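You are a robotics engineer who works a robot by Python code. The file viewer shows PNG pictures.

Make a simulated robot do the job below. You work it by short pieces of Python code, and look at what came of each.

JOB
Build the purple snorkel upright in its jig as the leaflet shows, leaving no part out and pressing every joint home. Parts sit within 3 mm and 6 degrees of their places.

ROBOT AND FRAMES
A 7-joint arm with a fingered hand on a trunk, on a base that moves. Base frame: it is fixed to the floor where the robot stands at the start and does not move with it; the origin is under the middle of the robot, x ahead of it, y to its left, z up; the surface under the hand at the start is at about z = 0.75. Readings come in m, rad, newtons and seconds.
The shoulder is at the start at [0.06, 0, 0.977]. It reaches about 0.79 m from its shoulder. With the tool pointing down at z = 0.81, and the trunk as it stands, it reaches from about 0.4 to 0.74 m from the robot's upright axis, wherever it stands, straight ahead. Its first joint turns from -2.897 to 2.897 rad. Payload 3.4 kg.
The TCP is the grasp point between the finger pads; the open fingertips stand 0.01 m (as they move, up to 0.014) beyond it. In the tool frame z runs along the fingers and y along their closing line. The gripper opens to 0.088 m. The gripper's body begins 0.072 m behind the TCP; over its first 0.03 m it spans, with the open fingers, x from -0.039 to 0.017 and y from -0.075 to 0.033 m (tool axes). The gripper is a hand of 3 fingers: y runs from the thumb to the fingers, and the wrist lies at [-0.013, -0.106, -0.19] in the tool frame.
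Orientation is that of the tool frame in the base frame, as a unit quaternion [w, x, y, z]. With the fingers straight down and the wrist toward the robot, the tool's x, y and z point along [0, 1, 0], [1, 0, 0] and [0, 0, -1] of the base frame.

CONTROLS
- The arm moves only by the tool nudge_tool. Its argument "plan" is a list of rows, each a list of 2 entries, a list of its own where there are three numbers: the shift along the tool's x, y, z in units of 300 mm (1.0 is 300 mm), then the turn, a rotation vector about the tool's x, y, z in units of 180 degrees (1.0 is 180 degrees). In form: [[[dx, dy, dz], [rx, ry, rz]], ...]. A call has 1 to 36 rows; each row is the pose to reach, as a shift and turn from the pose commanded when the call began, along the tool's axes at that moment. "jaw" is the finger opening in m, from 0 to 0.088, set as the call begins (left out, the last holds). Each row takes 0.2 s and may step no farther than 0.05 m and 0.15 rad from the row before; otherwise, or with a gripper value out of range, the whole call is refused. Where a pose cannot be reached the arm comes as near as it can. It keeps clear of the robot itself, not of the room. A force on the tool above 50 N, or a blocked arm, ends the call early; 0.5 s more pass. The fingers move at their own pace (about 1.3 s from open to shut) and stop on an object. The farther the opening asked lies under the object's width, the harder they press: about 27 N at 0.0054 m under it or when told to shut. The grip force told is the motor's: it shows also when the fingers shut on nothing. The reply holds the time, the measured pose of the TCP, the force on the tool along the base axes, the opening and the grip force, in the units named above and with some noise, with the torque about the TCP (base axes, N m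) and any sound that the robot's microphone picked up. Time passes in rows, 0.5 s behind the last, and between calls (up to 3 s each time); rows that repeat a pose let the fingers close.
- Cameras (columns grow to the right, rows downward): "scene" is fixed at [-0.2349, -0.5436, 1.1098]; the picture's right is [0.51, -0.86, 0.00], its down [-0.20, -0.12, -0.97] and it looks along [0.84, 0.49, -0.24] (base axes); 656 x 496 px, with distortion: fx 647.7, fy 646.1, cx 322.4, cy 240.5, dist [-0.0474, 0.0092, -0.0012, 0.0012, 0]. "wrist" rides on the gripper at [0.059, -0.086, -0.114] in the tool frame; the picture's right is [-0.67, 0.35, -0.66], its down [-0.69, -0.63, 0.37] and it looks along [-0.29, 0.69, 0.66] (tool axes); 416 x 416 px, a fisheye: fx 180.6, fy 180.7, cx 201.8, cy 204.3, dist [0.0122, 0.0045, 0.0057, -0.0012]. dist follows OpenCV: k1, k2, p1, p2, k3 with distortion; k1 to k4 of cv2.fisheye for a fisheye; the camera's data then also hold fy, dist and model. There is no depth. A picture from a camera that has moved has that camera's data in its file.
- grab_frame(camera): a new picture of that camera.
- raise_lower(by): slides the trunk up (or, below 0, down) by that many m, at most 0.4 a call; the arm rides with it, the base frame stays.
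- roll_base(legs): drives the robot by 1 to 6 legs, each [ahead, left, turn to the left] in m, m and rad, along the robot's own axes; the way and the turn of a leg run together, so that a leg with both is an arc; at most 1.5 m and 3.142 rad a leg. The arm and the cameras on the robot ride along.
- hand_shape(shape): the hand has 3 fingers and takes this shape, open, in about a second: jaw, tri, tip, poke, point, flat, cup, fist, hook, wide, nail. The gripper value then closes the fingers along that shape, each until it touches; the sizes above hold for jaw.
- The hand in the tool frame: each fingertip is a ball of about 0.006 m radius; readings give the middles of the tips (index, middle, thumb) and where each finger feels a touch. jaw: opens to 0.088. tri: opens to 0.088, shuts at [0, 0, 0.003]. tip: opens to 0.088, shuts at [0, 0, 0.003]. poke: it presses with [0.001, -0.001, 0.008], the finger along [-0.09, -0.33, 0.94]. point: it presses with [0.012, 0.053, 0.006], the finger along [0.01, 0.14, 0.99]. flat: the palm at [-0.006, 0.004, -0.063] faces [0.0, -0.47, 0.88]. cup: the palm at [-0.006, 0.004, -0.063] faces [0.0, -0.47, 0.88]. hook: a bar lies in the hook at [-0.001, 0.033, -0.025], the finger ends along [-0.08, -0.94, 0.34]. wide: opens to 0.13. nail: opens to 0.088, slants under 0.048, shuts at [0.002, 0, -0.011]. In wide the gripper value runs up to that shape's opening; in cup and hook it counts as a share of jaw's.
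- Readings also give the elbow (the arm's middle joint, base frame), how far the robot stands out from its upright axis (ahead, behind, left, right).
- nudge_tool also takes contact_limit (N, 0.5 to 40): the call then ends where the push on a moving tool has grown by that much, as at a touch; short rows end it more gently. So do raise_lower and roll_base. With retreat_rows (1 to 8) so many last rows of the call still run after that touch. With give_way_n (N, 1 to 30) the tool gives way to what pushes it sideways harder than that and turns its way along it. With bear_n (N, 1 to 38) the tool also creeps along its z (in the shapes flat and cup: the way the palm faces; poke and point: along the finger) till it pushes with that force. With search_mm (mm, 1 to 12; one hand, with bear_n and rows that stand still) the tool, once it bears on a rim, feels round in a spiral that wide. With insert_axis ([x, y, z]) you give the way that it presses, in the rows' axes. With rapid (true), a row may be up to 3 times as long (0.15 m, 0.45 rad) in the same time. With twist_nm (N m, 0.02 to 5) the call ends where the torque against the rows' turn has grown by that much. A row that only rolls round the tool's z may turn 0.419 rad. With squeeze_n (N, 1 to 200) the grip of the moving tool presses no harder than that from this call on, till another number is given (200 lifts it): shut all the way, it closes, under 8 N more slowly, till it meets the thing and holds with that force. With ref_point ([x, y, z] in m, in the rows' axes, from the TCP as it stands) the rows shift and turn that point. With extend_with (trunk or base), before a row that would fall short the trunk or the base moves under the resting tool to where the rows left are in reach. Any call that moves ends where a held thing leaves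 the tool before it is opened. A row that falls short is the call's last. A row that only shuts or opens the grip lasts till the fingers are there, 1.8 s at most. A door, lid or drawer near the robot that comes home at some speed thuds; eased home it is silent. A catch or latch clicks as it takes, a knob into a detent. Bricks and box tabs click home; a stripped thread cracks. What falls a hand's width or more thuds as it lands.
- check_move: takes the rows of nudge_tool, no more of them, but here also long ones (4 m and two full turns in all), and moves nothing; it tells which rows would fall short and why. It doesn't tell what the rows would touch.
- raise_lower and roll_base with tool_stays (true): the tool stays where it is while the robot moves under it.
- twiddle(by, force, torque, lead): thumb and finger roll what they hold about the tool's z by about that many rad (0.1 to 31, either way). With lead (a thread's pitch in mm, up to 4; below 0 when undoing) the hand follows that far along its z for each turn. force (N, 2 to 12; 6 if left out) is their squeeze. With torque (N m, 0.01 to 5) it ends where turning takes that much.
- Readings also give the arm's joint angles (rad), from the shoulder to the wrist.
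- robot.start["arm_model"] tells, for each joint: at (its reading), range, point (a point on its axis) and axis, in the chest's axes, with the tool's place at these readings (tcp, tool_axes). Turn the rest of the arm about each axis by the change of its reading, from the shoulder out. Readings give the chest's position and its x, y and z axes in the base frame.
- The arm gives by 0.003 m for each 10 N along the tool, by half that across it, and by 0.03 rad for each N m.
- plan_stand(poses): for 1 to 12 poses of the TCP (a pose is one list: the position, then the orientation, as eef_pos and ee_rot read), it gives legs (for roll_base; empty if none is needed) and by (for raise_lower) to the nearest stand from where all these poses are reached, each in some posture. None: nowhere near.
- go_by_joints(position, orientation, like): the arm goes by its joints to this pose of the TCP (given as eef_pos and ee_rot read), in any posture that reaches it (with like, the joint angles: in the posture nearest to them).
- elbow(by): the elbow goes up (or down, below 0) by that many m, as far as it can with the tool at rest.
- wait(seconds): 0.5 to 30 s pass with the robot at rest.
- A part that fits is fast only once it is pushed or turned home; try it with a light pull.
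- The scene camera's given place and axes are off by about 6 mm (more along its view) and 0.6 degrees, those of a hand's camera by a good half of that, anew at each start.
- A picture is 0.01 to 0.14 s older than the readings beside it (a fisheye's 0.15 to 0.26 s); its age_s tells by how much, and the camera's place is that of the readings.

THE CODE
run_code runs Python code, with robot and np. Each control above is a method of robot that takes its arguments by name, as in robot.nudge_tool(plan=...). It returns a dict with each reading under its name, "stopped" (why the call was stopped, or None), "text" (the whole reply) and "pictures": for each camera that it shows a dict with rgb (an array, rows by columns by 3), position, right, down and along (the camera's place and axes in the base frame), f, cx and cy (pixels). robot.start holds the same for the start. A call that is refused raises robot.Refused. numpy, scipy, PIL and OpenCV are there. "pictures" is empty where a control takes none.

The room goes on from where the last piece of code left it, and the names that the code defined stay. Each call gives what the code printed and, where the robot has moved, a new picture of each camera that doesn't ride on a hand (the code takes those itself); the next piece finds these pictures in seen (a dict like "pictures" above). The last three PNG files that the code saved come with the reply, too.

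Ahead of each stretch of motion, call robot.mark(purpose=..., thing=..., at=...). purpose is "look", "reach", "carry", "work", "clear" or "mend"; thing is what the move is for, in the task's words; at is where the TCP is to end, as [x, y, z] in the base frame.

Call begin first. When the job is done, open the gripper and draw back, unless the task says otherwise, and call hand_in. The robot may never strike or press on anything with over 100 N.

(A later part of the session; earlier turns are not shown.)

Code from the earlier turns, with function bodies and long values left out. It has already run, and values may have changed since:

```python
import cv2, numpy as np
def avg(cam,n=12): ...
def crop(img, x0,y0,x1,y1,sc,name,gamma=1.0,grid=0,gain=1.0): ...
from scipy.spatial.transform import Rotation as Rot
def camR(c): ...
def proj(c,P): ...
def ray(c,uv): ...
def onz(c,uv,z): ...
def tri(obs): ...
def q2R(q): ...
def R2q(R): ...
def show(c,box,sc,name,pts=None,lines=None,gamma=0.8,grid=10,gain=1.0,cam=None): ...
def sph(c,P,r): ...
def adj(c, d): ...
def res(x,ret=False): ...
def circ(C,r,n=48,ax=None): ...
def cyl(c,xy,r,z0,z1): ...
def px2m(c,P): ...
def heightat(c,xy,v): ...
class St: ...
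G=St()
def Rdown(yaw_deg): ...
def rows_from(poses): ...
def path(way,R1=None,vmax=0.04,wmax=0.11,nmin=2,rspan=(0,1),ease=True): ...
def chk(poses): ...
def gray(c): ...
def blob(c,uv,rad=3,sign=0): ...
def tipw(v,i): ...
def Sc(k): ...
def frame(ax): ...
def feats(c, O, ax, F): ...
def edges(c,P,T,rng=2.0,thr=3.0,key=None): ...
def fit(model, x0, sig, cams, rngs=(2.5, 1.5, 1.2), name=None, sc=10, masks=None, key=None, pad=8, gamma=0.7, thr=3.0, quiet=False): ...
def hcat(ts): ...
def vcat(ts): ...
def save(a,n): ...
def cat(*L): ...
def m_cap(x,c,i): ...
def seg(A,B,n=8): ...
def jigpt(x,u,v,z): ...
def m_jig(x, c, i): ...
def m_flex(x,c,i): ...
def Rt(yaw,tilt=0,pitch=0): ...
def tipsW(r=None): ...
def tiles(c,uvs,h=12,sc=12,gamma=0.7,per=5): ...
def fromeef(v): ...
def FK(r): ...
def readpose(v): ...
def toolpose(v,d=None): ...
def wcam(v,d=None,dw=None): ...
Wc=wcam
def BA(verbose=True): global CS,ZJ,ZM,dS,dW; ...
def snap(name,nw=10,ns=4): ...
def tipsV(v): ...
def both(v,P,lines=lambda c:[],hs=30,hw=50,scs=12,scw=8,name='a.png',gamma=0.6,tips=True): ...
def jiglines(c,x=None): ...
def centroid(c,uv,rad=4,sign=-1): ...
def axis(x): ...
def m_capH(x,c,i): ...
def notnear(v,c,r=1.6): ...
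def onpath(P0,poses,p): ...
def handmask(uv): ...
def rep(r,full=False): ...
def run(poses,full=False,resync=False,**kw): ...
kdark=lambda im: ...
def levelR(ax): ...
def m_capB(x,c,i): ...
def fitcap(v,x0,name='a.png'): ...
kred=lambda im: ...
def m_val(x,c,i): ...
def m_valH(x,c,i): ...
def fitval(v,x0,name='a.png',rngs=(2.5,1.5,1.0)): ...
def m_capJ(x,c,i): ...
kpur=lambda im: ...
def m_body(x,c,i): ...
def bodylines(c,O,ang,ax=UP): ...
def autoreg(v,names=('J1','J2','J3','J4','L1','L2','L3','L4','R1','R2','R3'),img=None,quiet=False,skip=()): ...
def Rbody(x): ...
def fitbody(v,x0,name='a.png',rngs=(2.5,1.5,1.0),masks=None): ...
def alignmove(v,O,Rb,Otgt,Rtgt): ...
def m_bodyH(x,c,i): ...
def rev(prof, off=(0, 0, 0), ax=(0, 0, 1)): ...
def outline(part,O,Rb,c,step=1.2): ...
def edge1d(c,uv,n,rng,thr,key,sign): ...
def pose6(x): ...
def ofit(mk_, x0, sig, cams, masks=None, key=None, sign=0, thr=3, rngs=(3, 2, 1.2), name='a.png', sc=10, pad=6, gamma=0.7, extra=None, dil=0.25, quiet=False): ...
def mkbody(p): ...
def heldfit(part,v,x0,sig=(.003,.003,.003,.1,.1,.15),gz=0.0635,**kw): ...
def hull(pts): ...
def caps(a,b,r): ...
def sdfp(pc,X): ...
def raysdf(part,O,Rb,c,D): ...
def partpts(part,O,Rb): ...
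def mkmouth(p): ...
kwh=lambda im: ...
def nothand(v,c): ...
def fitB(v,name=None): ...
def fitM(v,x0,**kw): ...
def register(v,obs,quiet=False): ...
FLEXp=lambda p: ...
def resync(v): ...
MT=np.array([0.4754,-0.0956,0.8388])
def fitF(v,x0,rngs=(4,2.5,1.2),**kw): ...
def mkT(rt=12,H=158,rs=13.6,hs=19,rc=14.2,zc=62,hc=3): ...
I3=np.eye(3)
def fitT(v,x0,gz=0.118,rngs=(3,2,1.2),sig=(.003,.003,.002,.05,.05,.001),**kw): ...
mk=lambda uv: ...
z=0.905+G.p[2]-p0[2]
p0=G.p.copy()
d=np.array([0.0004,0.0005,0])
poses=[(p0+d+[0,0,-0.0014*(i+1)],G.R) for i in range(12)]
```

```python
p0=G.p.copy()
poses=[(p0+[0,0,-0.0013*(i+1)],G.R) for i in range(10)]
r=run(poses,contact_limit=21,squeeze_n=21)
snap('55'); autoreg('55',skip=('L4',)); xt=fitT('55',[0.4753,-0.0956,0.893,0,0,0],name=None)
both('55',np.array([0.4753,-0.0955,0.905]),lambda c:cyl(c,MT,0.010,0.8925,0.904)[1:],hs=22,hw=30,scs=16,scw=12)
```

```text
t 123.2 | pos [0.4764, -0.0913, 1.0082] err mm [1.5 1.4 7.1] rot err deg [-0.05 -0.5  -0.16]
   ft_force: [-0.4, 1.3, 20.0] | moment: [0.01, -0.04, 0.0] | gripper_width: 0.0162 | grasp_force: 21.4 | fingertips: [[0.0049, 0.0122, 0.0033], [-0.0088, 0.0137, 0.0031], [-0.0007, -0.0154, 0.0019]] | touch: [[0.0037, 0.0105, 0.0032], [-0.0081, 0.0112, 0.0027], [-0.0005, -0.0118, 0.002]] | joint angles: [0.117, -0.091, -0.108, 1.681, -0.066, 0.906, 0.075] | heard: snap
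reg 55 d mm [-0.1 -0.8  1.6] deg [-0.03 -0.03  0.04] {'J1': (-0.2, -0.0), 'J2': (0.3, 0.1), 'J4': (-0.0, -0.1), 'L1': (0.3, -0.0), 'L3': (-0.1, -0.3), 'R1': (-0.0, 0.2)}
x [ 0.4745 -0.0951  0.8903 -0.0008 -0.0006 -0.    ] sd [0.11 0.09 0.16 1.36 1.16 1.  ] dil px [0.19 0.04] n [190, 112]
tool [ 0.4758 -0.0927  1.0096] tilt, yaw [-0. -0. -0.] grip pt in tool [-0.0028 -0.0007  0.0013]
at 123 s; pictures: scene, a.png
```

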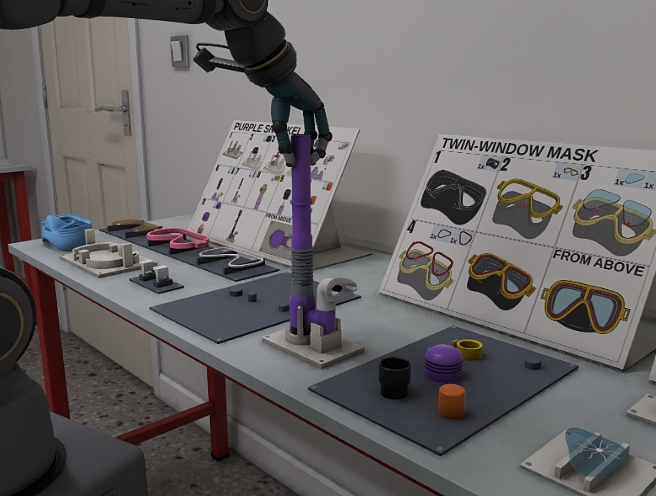

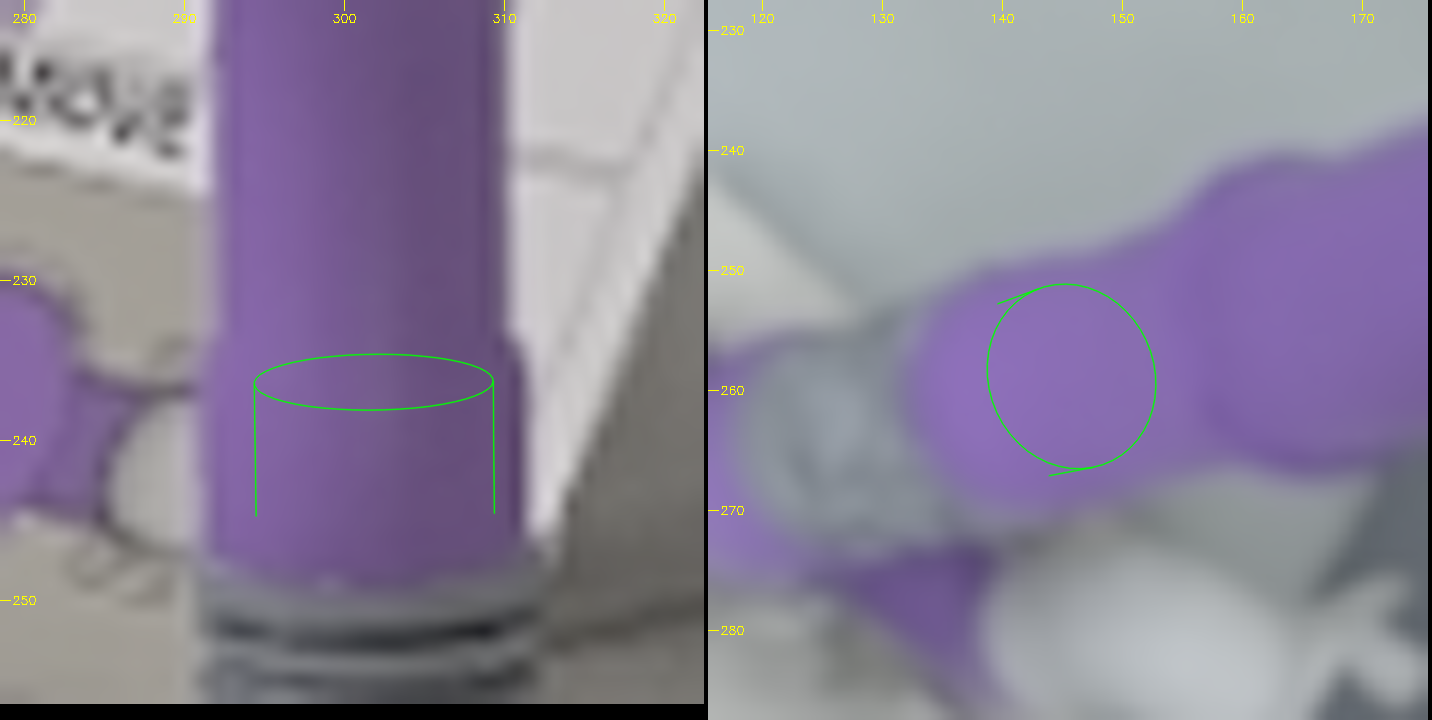

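```python
CP=np.array([0.5444,-0.311,ZM+0.008])
T=[]
for v in ['0','47','48','49']:
    c=Wc(v); u=proj(c,CP)[0]; print(v,u)
    T.append(show(c,(u[0]-25,u[1]-25,u[0]+25,u[1]+25),10,None,gamma=0.7))
c=Sc('55'); u=proj(c,CP)[0]; T.append(show(c,(u[0]-25,u[1]-25,u[0]+25,u[1]+25),10,None,gamma=0.7))
save(vcat([hcat(T[:3]),hcat(T[3:])]),'a.png')
save(cv2.resize(np.clip(np.asarray(Wc('55')['rgb'],float),0,255).astype(np.uint8),None,fx=3,fy=3,interpolation=cv2.INTER_CUBIC),'b.png')
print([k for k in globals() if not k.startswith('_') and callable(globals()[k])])
```

```text
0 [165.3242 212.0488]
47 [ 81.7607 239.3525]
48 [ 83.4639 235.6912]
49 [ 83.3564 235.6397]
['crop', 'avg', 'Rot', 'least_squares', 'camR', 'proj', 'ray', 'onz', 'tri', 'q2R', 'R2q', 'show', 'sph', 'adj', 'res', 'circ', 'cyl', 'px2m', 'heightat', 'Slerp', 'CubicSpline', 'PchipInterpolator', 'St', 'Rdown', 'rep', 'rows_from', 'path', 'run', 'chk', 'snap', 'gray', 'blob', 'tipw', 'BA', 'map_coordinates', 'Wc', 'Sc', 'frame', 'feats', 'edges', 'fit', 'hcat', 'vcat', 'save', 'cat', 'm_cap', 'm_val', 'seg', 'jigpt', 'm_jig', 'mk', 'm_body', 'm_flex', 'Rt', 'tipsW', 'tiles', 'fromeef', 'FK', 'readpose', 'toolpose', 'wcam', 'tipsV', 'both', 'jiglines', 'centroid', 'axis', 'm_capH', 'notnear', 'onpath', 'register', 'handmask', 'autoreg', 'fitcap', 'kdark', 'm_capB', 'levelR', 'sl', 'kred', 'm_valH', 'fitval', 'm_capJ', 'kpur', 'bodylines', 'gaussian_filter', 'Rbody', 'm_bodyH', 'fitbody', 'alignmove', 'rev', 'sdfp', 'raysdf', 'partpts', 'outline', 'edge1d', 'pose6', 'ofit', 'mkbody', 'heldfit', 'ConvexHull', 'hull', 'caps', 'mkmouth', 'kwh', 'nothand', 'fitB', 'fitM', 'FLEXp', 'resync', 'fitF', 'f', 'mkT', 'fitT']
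at 123 s; pictures: a.png, b.png
```

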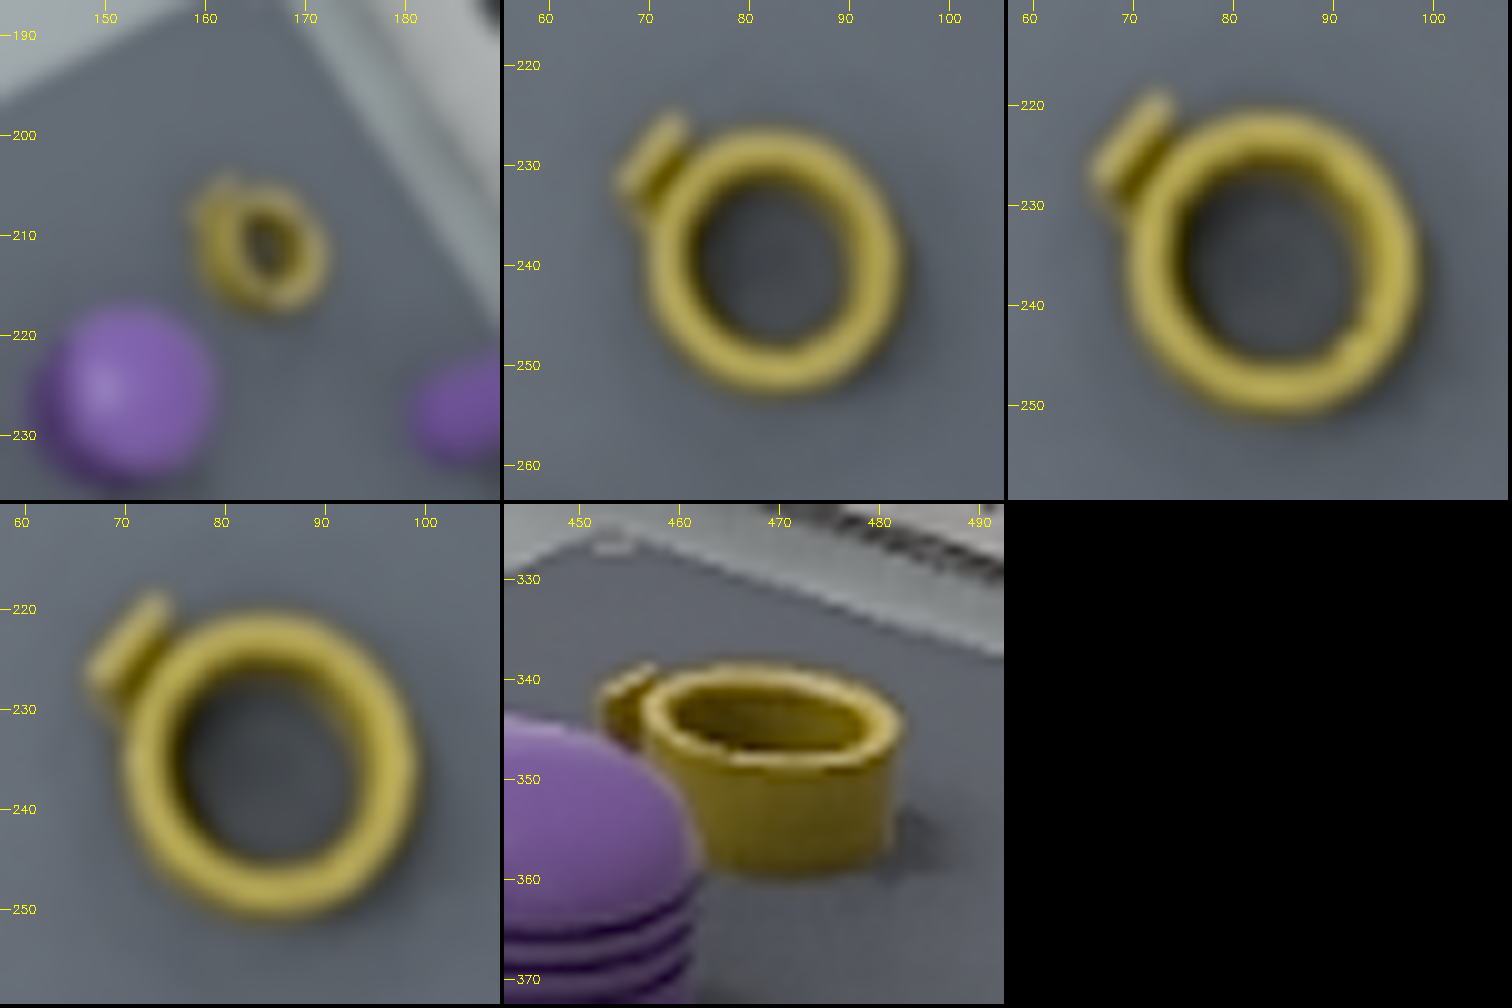

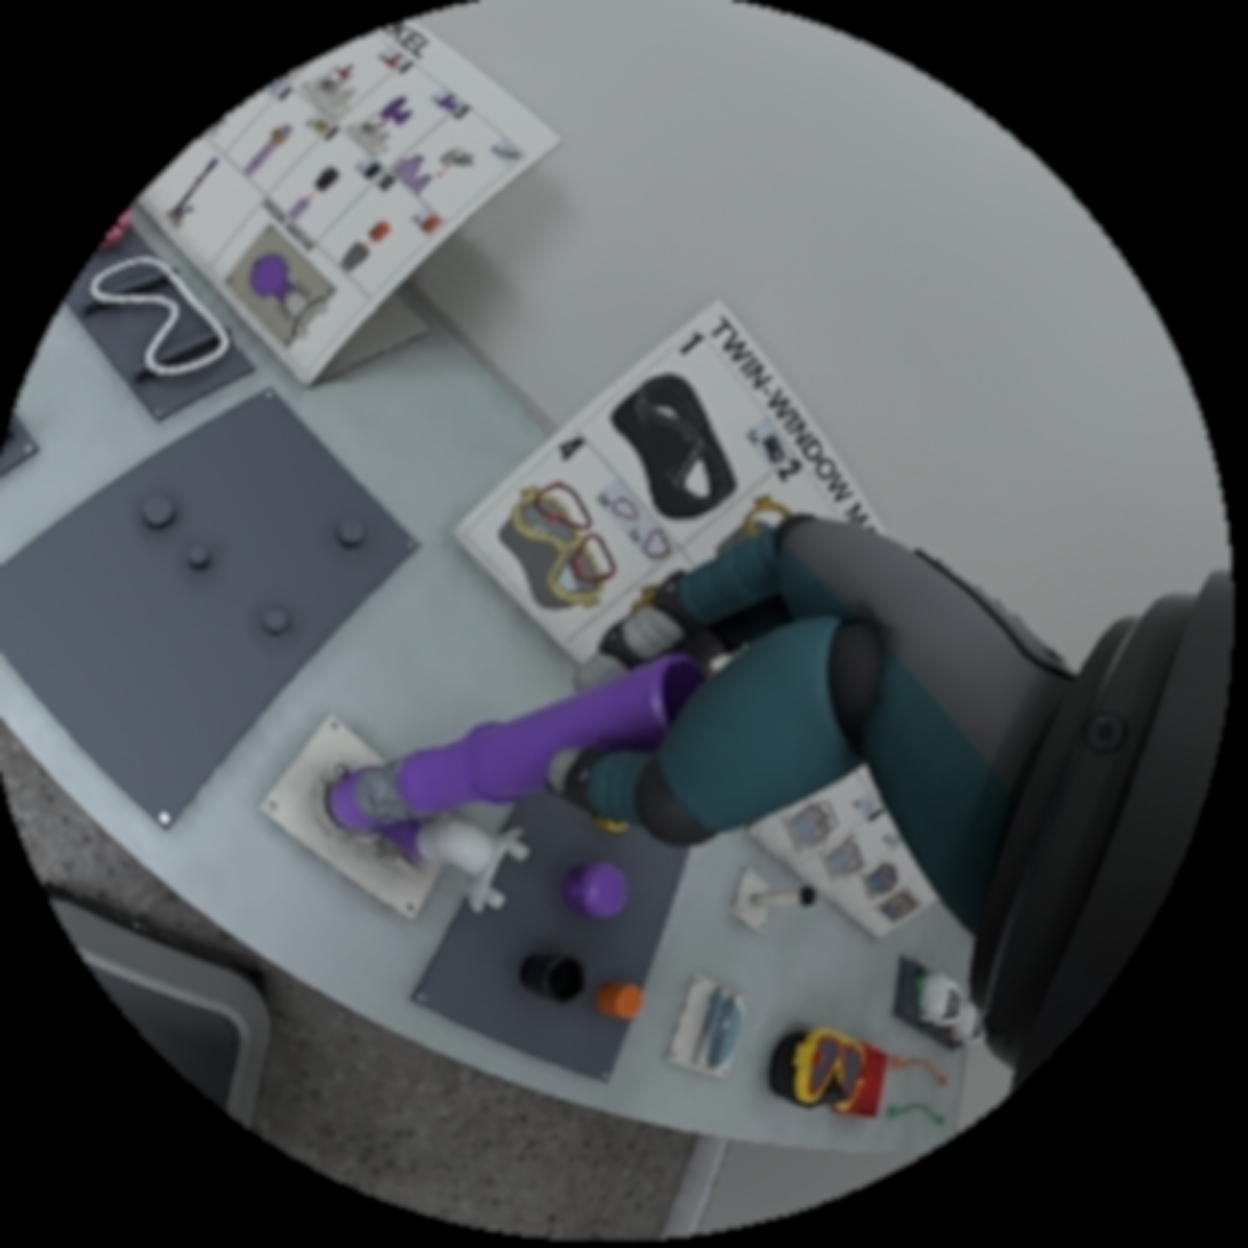

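```python
def ortho(c,C,z,half=0.03,res=0.0001,gamma=0.7):
    n=int(2*half/res); a=np.linspace(half,-half,n)
    X,Y=np.meshgrid(C[0]+a,C[1]+a,indexing='ij')   # up = +x, left = +y
    uv=proj(c,np.c_[X.ravel(),Y.ravel(),np.full(X.size,z)]).reshape(n,n,2).astype(np.float32)
    im=cv2.remap(np.asarray(c['rgb'],np.float32),uv[...,0],uv[...,1],cv2.INTER_CUBIC)
    im=(255*(np.clip(im,0,255)/255)**gamma).astype(np.uint8).copy()
    for k in range(-3,4):
        q=int(n/2+k*0.01/res)
        for j in range(-3,4): cv2.drawMarker(im,(q,int(n/2+j*0.01/res)),(255,0,0),cv2.MARKER_CROSS,7,1)
    return im
save(hcat([ortho(Wc(v),CP,0.7700) for v in('47','48','49')]),'a.png')
kyel=lambda im:(im[...,0]+im[...,1])/2-im[...,2]
def mkC(r=15.5,h=15.5,a=19.5,b=22,w=5.5,z0=0,z1=15.5):
    return [rev([(r,0),(r,h)]),hull([(x,y,z) for x in(a,b) for y in(-w,w) for z in(z0,z1)]),hull([(x,y,z) for x in(14,a+0.5) for y in(-w,w) for z in(z0,z0+3)])]
Rz=lambda a:Rot.from_rotvec([0,0,a]).as_matrix()
cs=Sc('55')
x=ofit(lambda x:(mkC(*(x[3:]*1000),z1=x[4]*1000),np.array([x[0],x[1],ZM]),Rz(x[2])),[0.5444,-0.311,np.radians(76),.0155,.0155,.0195,.022,.0055],[.003,.003,.15,.001,.001,.001,.001,.001],[cs,Wc('47'),Wc('48'),Wc('49')],key=kyel,sign=1,thr=3,sc=12,name='b.png',masks=[lambda uv:(uv[:,0]>462)|(uv[:,1]<343),None,None,None])
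print(np.degrees(x[2])); xC=x
```

```text
x [ 0.5441 -0.3119  1.3377  0.016   0.0162  0.0222  0.0227  0.0062] sd [ 0.11  0.11 10.82  0.25  0.32  0.4   0.28  0.31] dil px [-0.11  0.19  0.12  0.13] n [56, 64, 76, 75]
76.64601108822843
at 123 s; pictures: a.png
```

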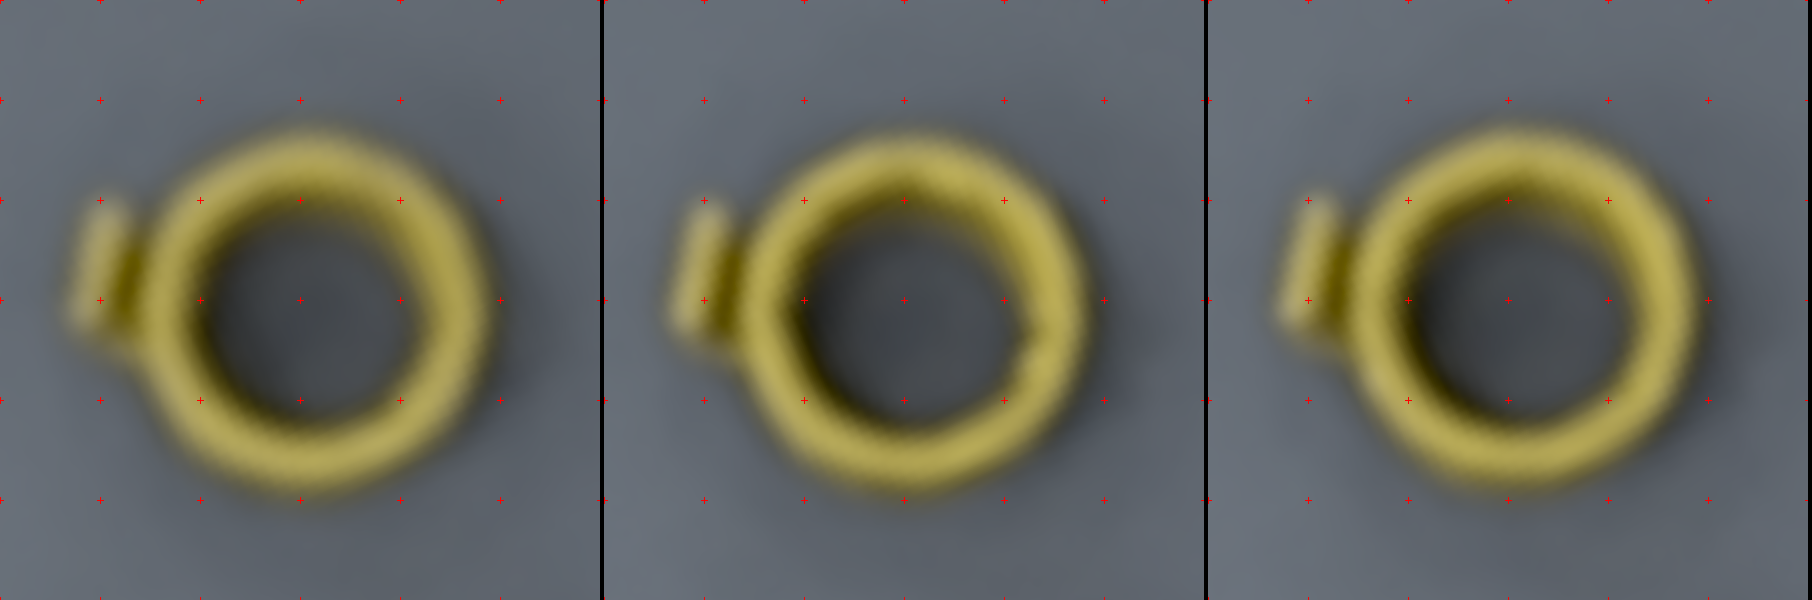

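```python
cs=Sc('49'); cs2=Sc('46')
# leaflet plane from matching features
def rectview(c,center_uv,up,fov=40,n=700,gamma=0.9):
    d=ray(c,np.array([center_uv],float))[0]; r=np.cross(d,up); r/=np.linalg.norm(r); dn=np.cross(d,r)
    a=np.tan(np.radians(fov/2))*np.linspace(-1,1,n); X,Y=np.meshgrid(a,a)
    P=c['position']+d+X[...,None]*r+Y[...,None]*dn
    uv=proj(c,P.reshape(-1,3)).reshape(n,n,2).astype(np.float32)
    im=cv2.remap(np.asarray(c['rgb'],np.float32),uv[...,0],uv[...,1],cv2.INTER_LANCZOS4)
    return (255*(np.clip(im*1.25,0,255)/255)**gamma).astype(np.uint8)
c=Wc('24'); L8=onz(c,np.array([[165,45.]]),0.88)
print(L8)
P8=tri([Wc('24'),Sc('50')],[(171,40),(262.3,189.8)]) if False else None
A=[rectview(Wc('24'),(165,45),np.array([0,0,1.]),fov=20),rectview(Wc('24'),(120,62),np.array([0,0,1.]),fov=20)]
save(hcat(A),'a.png')
save(hcat([show(Sc('53'),(215,165,285,250),10,None,gamma=1.0)]),'b.png')
```

```text
[[0.8212 0.2573 0.88  ]]
at 123 s; pictures: a.png, b.png
```

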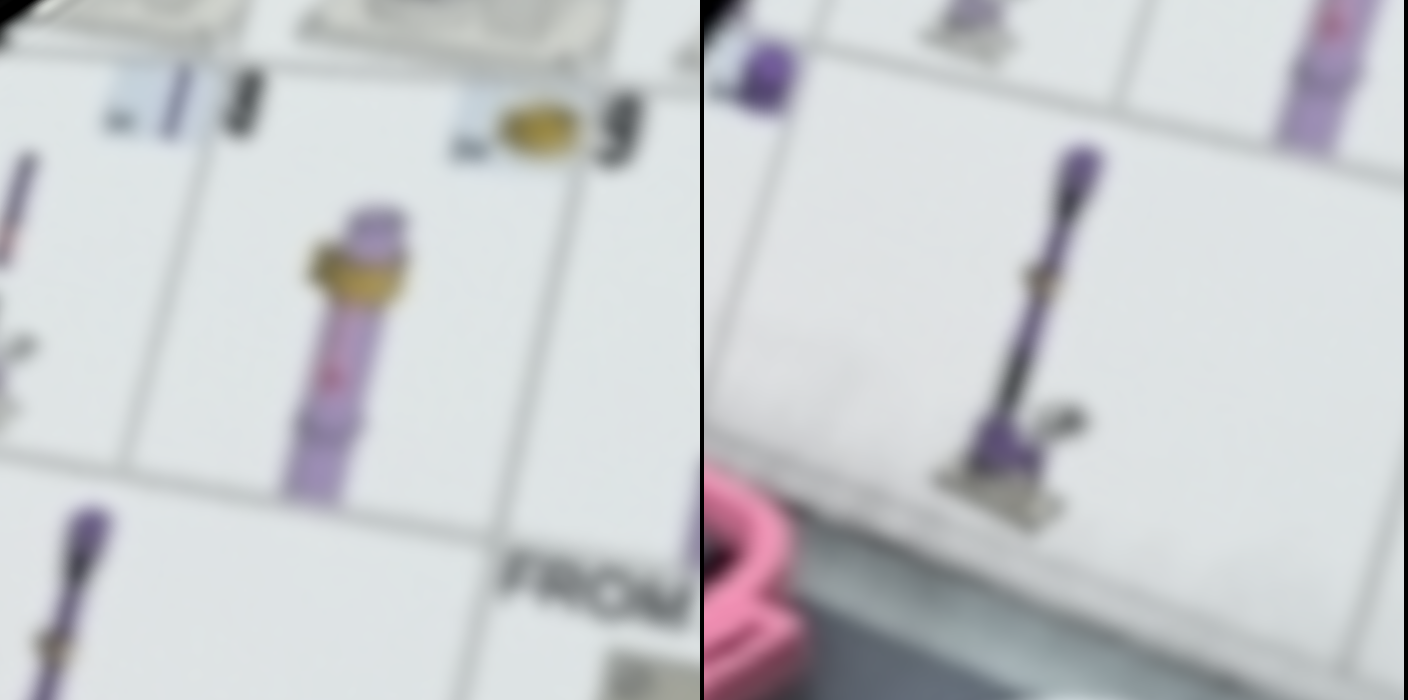

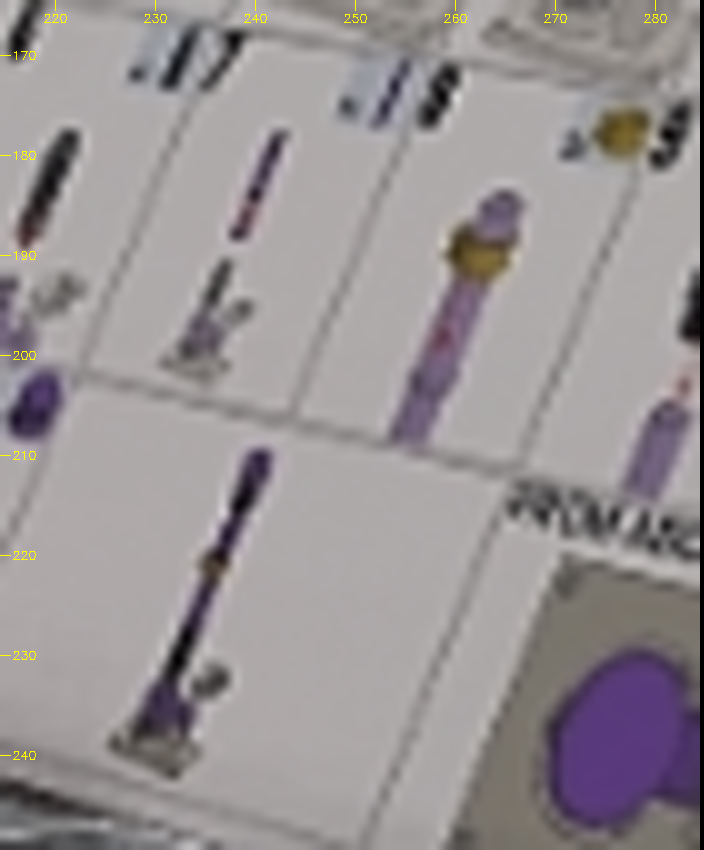

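```python
CLIP=mkC(16,16,19.8,22.5,6.2,0,16); CP=np.array([0.5441,-0.3119,ZM])
cs=Sc('55'); Ws=[Wc(v) for v in('54','47','49')]
def mkD(r=22.5,h1=24,h=36):
    t=np.radians([20,40,60,80]); return [rev([(r,0),(r,h1)]+[(r*np.cos(a),h1+(h-h1)*np.sin(a)/np.sin(t[-1])) for a in t])]
xD=ofit(lambda x:(mkD(*(x[2:]*1000)),np.array([x[0],x[1],ZM]),I3),[0.467,-0.302,.0225,.024,.036],[.005,.005,.002,.003,.003],[cs]+Ws,key=kpur,sign=1,thr=3,sc=8,rngs=(5,3,1.2),name=None); tD=ofit.tile
def mkG(r=19,h=37,r0=16,h0=14): return [rev([(r0,0),(r0,h0+5)]),rev([(r0,h0),(r,h0+3),(r,h)])]
xG=ofit(lambda x:(mkG(*(x[2:]*1000)),np.array([x[0],x[1],ZM]),I3),[0.3962,-0.2704,.019,.037,.016,.014],[.004,.004,.002,.003,.002,.003],[cs]+Ws,key=kdark,sign=-1,thr=3,sc=8,rngs=(3,2,1.2),name=None); tG=ofit.tile
def mkO(r=15,h=29): return [rev([(r-1,0),(r,1),(r,h-1),(r-1,h)])]
xO=ofit(lambda x:(mkO(*(x[2:]*1000)),np.array([x[0],x[1],ZM]),I3),[0.3835,-0.3445,.015,.029],[.004,.004,.002,.003],[cs]+Ws,key=kred,sign=1,thr=3,sc=8,rngs=(3,2,1.2),name=None); tO=ofit.tile
save(vcat([tD,tG,tO]),'a.png')
Rk=Rt(-13.4,-30); Rk2=Rt(-15.5,-30); print(Rk)
chk([(CP+[0,0,0.035],Rk),(CP+[0,0,0.0135],Rk),(np.array([0.475,-0.095,1.07]),Rk2),(np.array([0.475,-0.095,0.96]),Rk2)])
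```

```text
x [ 0.471  -0.3028  0.0225  0.0222  0.0375] sd [0.07 0.06 0.21 0.63 0.33] dil px [-0.01 -0.1  -0.14 -0.02] n [99, 50, 89, 106]
x [ 0.3962 -0.2708  0.0176  0.0362  0.0151  0.0133] sd [0.23 0.12 0.24 0.36 0.31 0.51] dil px [ 0.46 -0.06  0.    0.  ] n [92, 47, 0, 0]
x [ 0.3824 -0.3466  0.0138  0.0285] sd [0.24 0.27 0.37 0.74] dil px [ 0.   -0.06 -0.13  0.06] n [0, 38, 22, 20]
[[ 0.2007  0.9728  0.1159]
 [ 0.8424 -0.2317  0.4864]
 [ 0.5     0.     -0.866 ]]
every row is in reach
fingertips at the last pose, as now bent (base frame): [[0.491, -0.094, 0.958], [0.489, -0.106, 0.951], [0.461, -0.092, 0.956]]
at 123 s; pictures: scene, a.png
```

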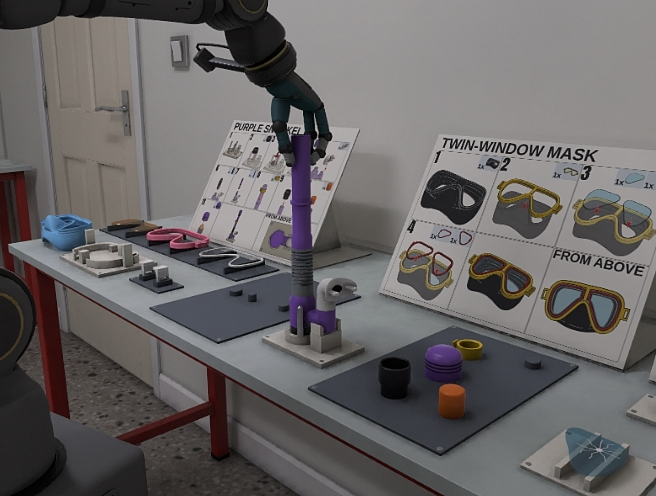

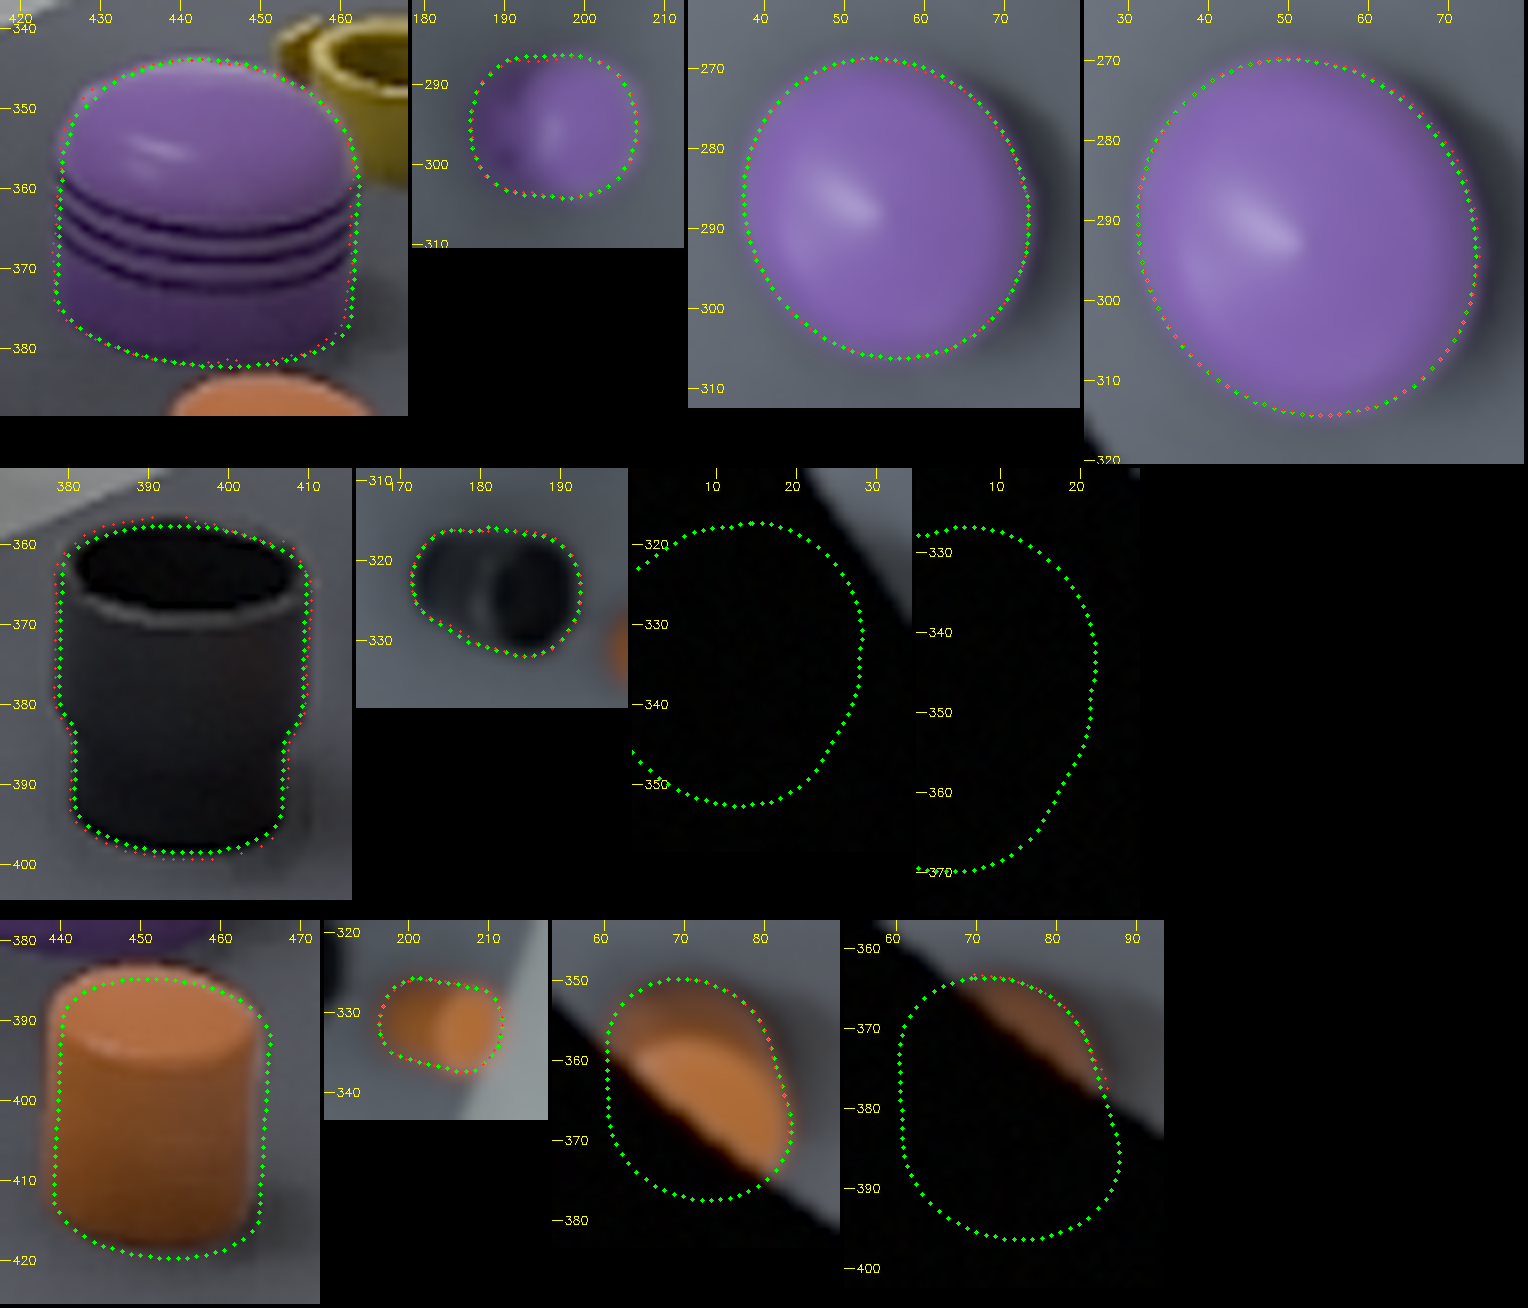

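View /workdir/runs/start0/a.png

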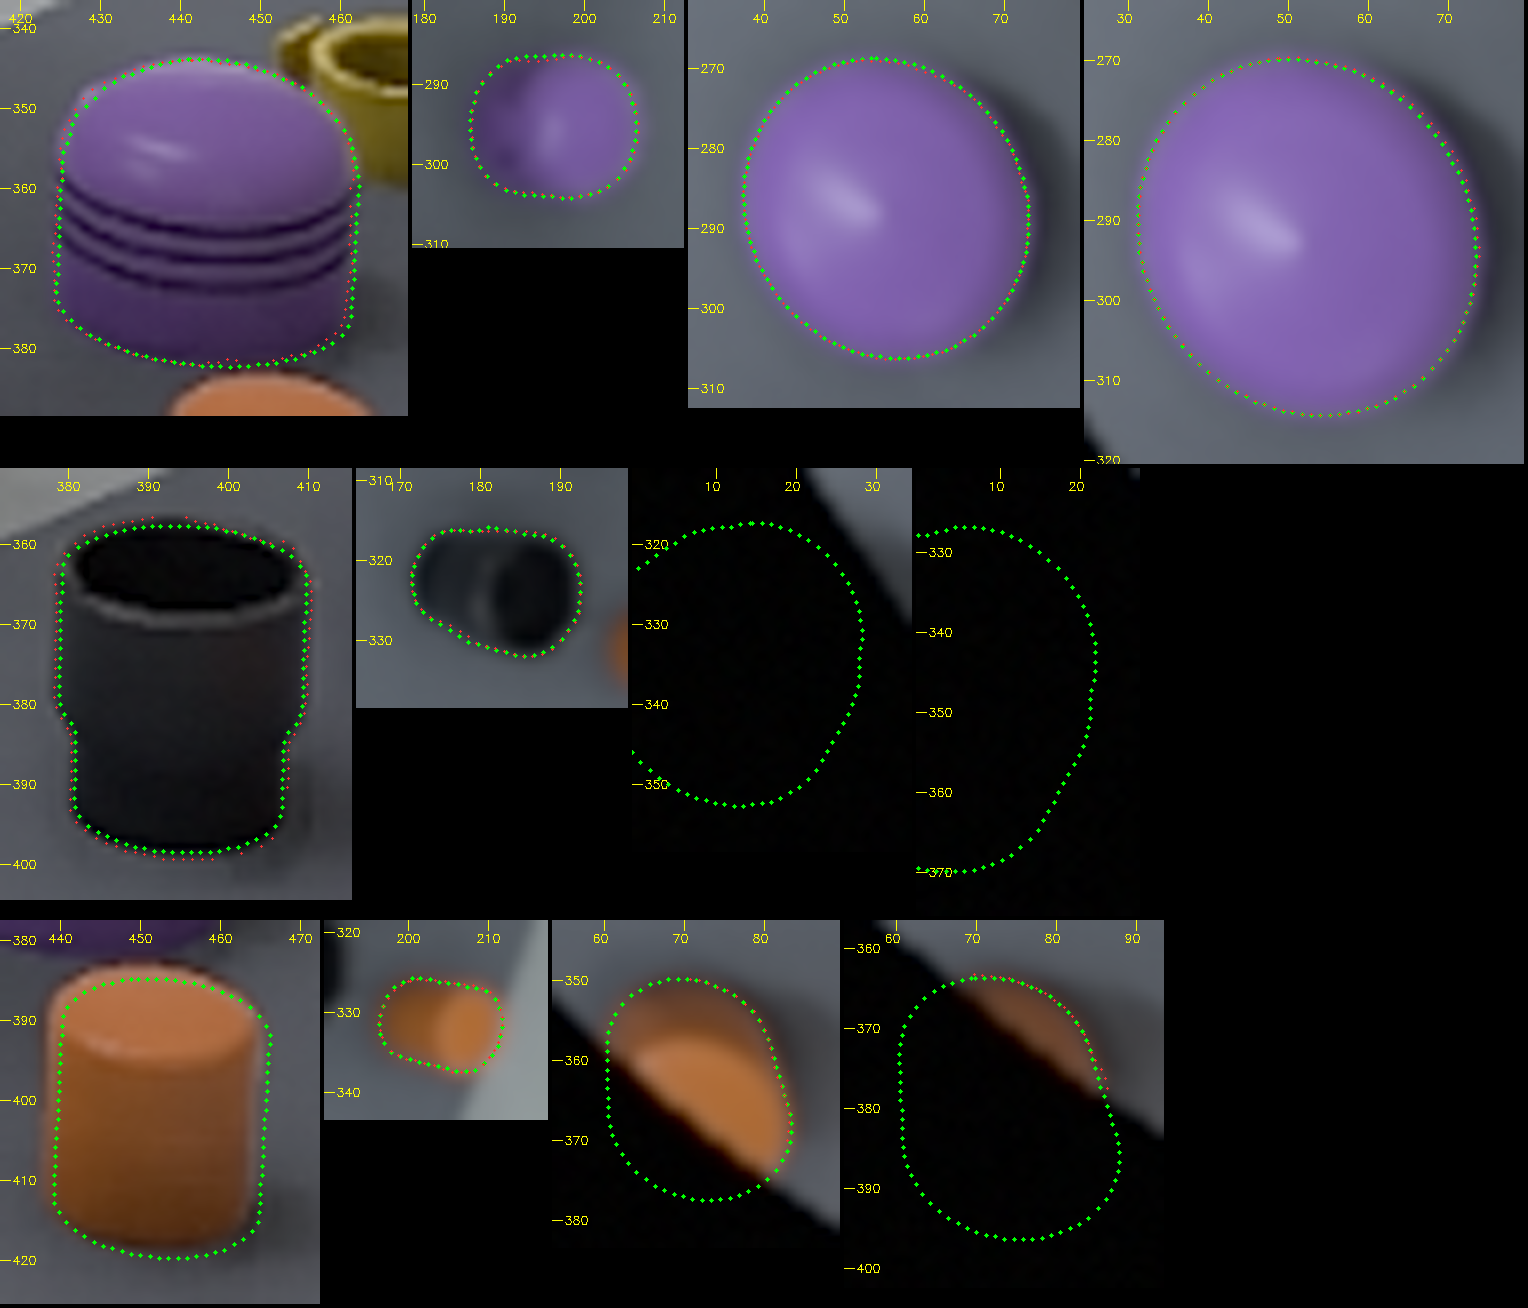

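```python
robot.mark(purpose='clear',thing='purple tube',at=[0.466,-0.128,1.012])
p0=G.p.copy()
r=run([(p0+[0,0,0.004],G.R),(p0+[0,0,0.0075],G.R),(p0+[0,0,0.0085],G.R)],jaw=0.043,squeeze_n=11)
print(r['gripper_width'],r.get('touch'))
if r['gripper_width']>0.036:
    robot.mark(purpose='reach',thing='yellow clip',at=[CP[0],CP[1],0.795])
    p0=G.p.copy(); ex=G.R[:,0]*[1,1,0]
    tgt=CP+[0,0,0.040]
    poses=path([p0-0.02*ex+[0,0,0.001],p0-0.045*ex+[0.003,0,0],[0.495,-0.215,0.96],[0.535,-0.300,0.85],tgt],Rk,vmax=0.03,rspan=(0.13,0.85))
    print(len(poses)); c=chk(poses)
    if 'every row is in reach' in c['text']: r=run(poses,full=True)
snap('56'); autoreg('56',skip=('L4',))
both('56',CP+[0,0,0.02],lambda c:cyl(c,CP,0.016,ZM,ZM+0.016),hs=40,hw=60,scs=10,scw=7)
```

```text
t 124.8 | pos [0.476, -0.0939, 1.0087] err mm [ 1.1 -1.2 -0.9] rot err deg [-0.03  0.24 -0.16]
   ft_force: [-0.1, -0.7, -0.1] | moment: [-0.02, -0.02, -0.01] | gripper_width: 0.0427 | grasp_force: 0.0 | fingertips: [[0.0056, 0.0273, 0.0031], [-0.01, 0.0287, 0.0029], [-0.001, -0.0276, 0.0023]] | joint angles: [0.117, -0.087, -0.11, 1.67, -0.063, 0.922, 0.072]
0.0427 None
16
every row is in reach
fingertips at the last pose, as now bent (base frame): [[0.573, -0.313, 0.793], [0.571, -0.327, 0.785], [0.518, -0.306, 0.791]]
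t: 129.3
eef_pos: [0.5461, -0.3122, 0.7925]
ee_rot: [-0.16, 0.759, 0.598, 0.202]
ft_force: [-0.7, -0.8, -0.8]
moment: [-0.01, 0.04, 0.0]
gripper_width: 0.0427
grasp_force: 0.1
shape: jaw
fingertips: [[0.0056, 0.0273, 0.0031], [-0.01, 0.0287, 0.0029], [-0.001, -0.0276, 0.0023]]
joint angles: [0.737, 0.932, -0.175, 1.028, 1.035, 1.082, -0.876]
elbow: [0.226, -0.1576, 1.0334]
joints allow a turn about the tool's z of: [1.396, -0.524]
trunk travel left (down, up): [-0.38, 0.21]
robot x, y, heading: [-0.0003, 0.0029, 0.004]
stands out: [0.597, 0.245, 0.239, 0.439]
chest position: [0.0001, 0.0002, 0.906]
chest axes: [[1.0, 0.0, 0.0002], [0.0, 1.0, 0.0002], [-0.0002, -0.0002, 1.0]]
reg 56 FAILED ['J3']
at 129 s; pictures: scene, a.png
```

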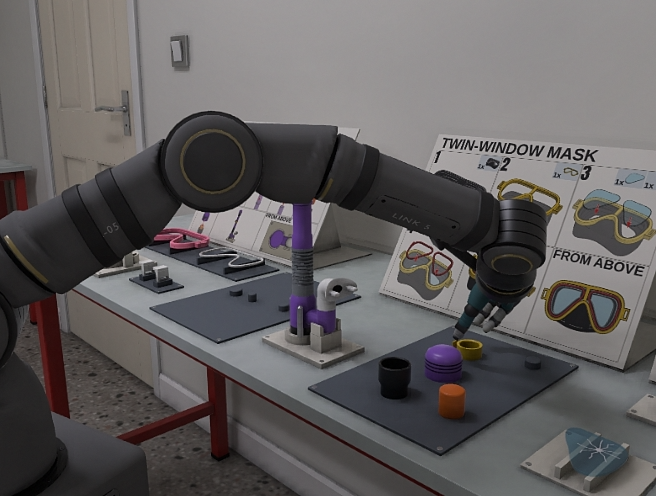

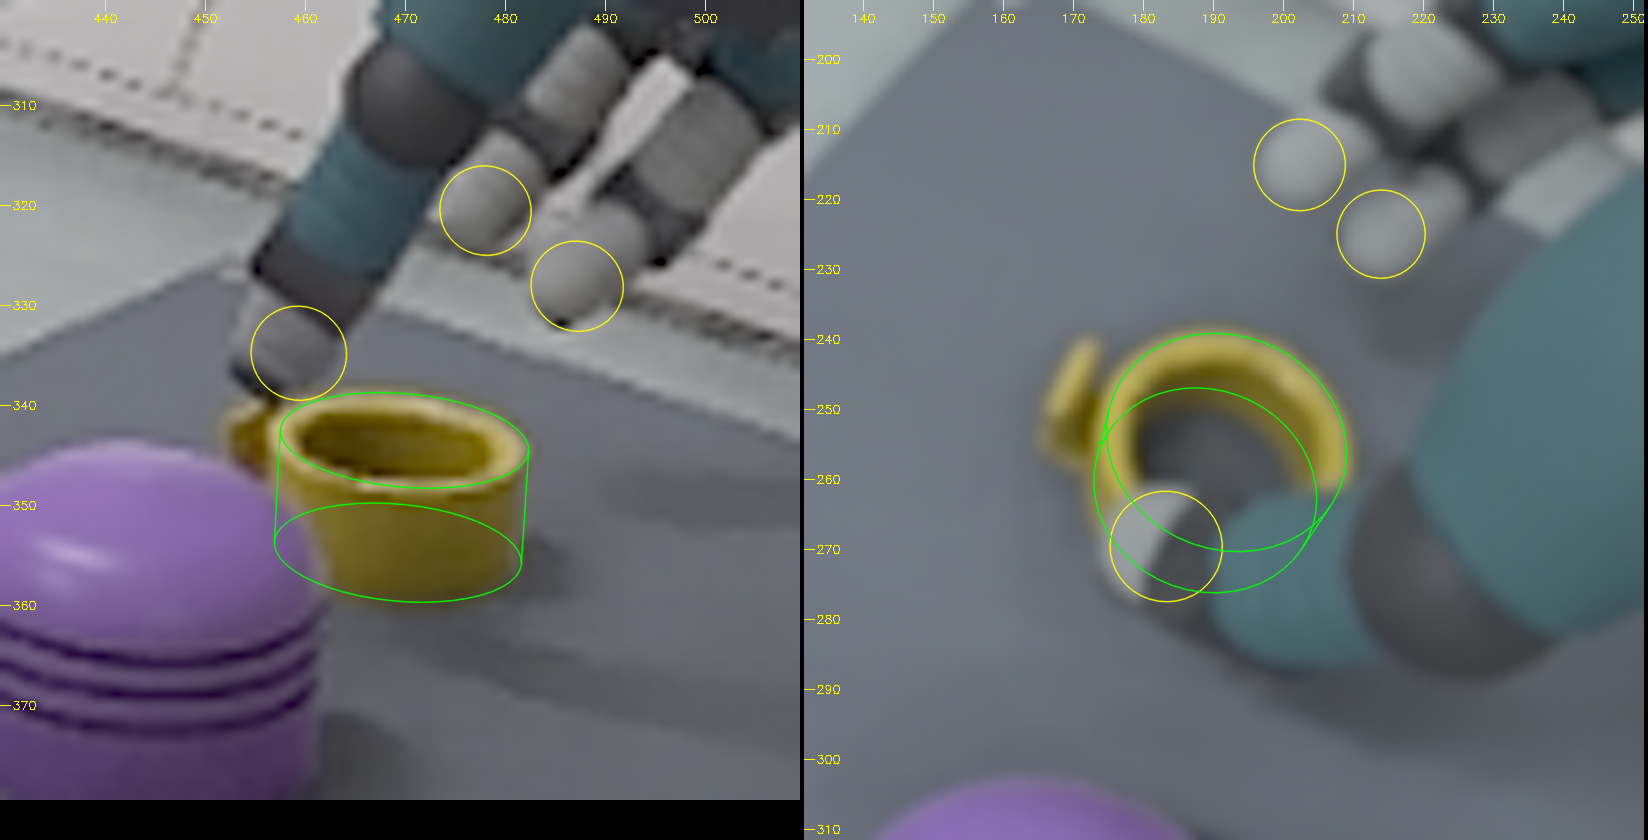

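```python
resync('56')
def fitC(v,x0,gz=0.0135,rngs=(3,2,1.2),sig=(.003,.003,.002,.08,.08,.15),ms=None,**kw):
    m1=notnear(v,Sc(v),1.3)
    return heldfit(CLIP,v,x0,sig=sig,thr=3,sc=[12,12],pad=12,gz=gz,rngs=rngs,key=kyel,sign=1,masks=[(lambda uv:m1(uv)&ms(uv)) if ms else m1,nothand(v,Wc(v))],**kw)
msC=lambda uv:(uv[:,0]>462)|(uv[:,1]<343)
x=fitC('56',[*CP,0,0,np.radians(76.6)],sig=(.003,.003,.0007,.002,.002,.1),ms=msC)
print(np.degrees(Rot.from_matrix(G.R@Rk.T).as_rotvec()), tipsV('56'))
```

```text
x [ 0.5446 -0.3109  0.7539 -0.0004 -0.0002  1.3849] sd [ 0.24  0.11  0.21  1.86  1.79 14.18] dil px [ 0.06 -0.17] n [48, 62]
tool [ 0.5456 -0.312   0.7927] tilt, yaw [-0.  -0.  79.3] grip pt in tool [-0.0119 -0.0013  0.0224]
[-0.1825  0.0784 -0.062 ] [[ 0.5737 -0.3121  0.7928]
 [ 0.5718 -0.3257  0.7852]
 [ 0.5188 -0.3053  0.7902]]
at 129 s; pictures: a.png
```

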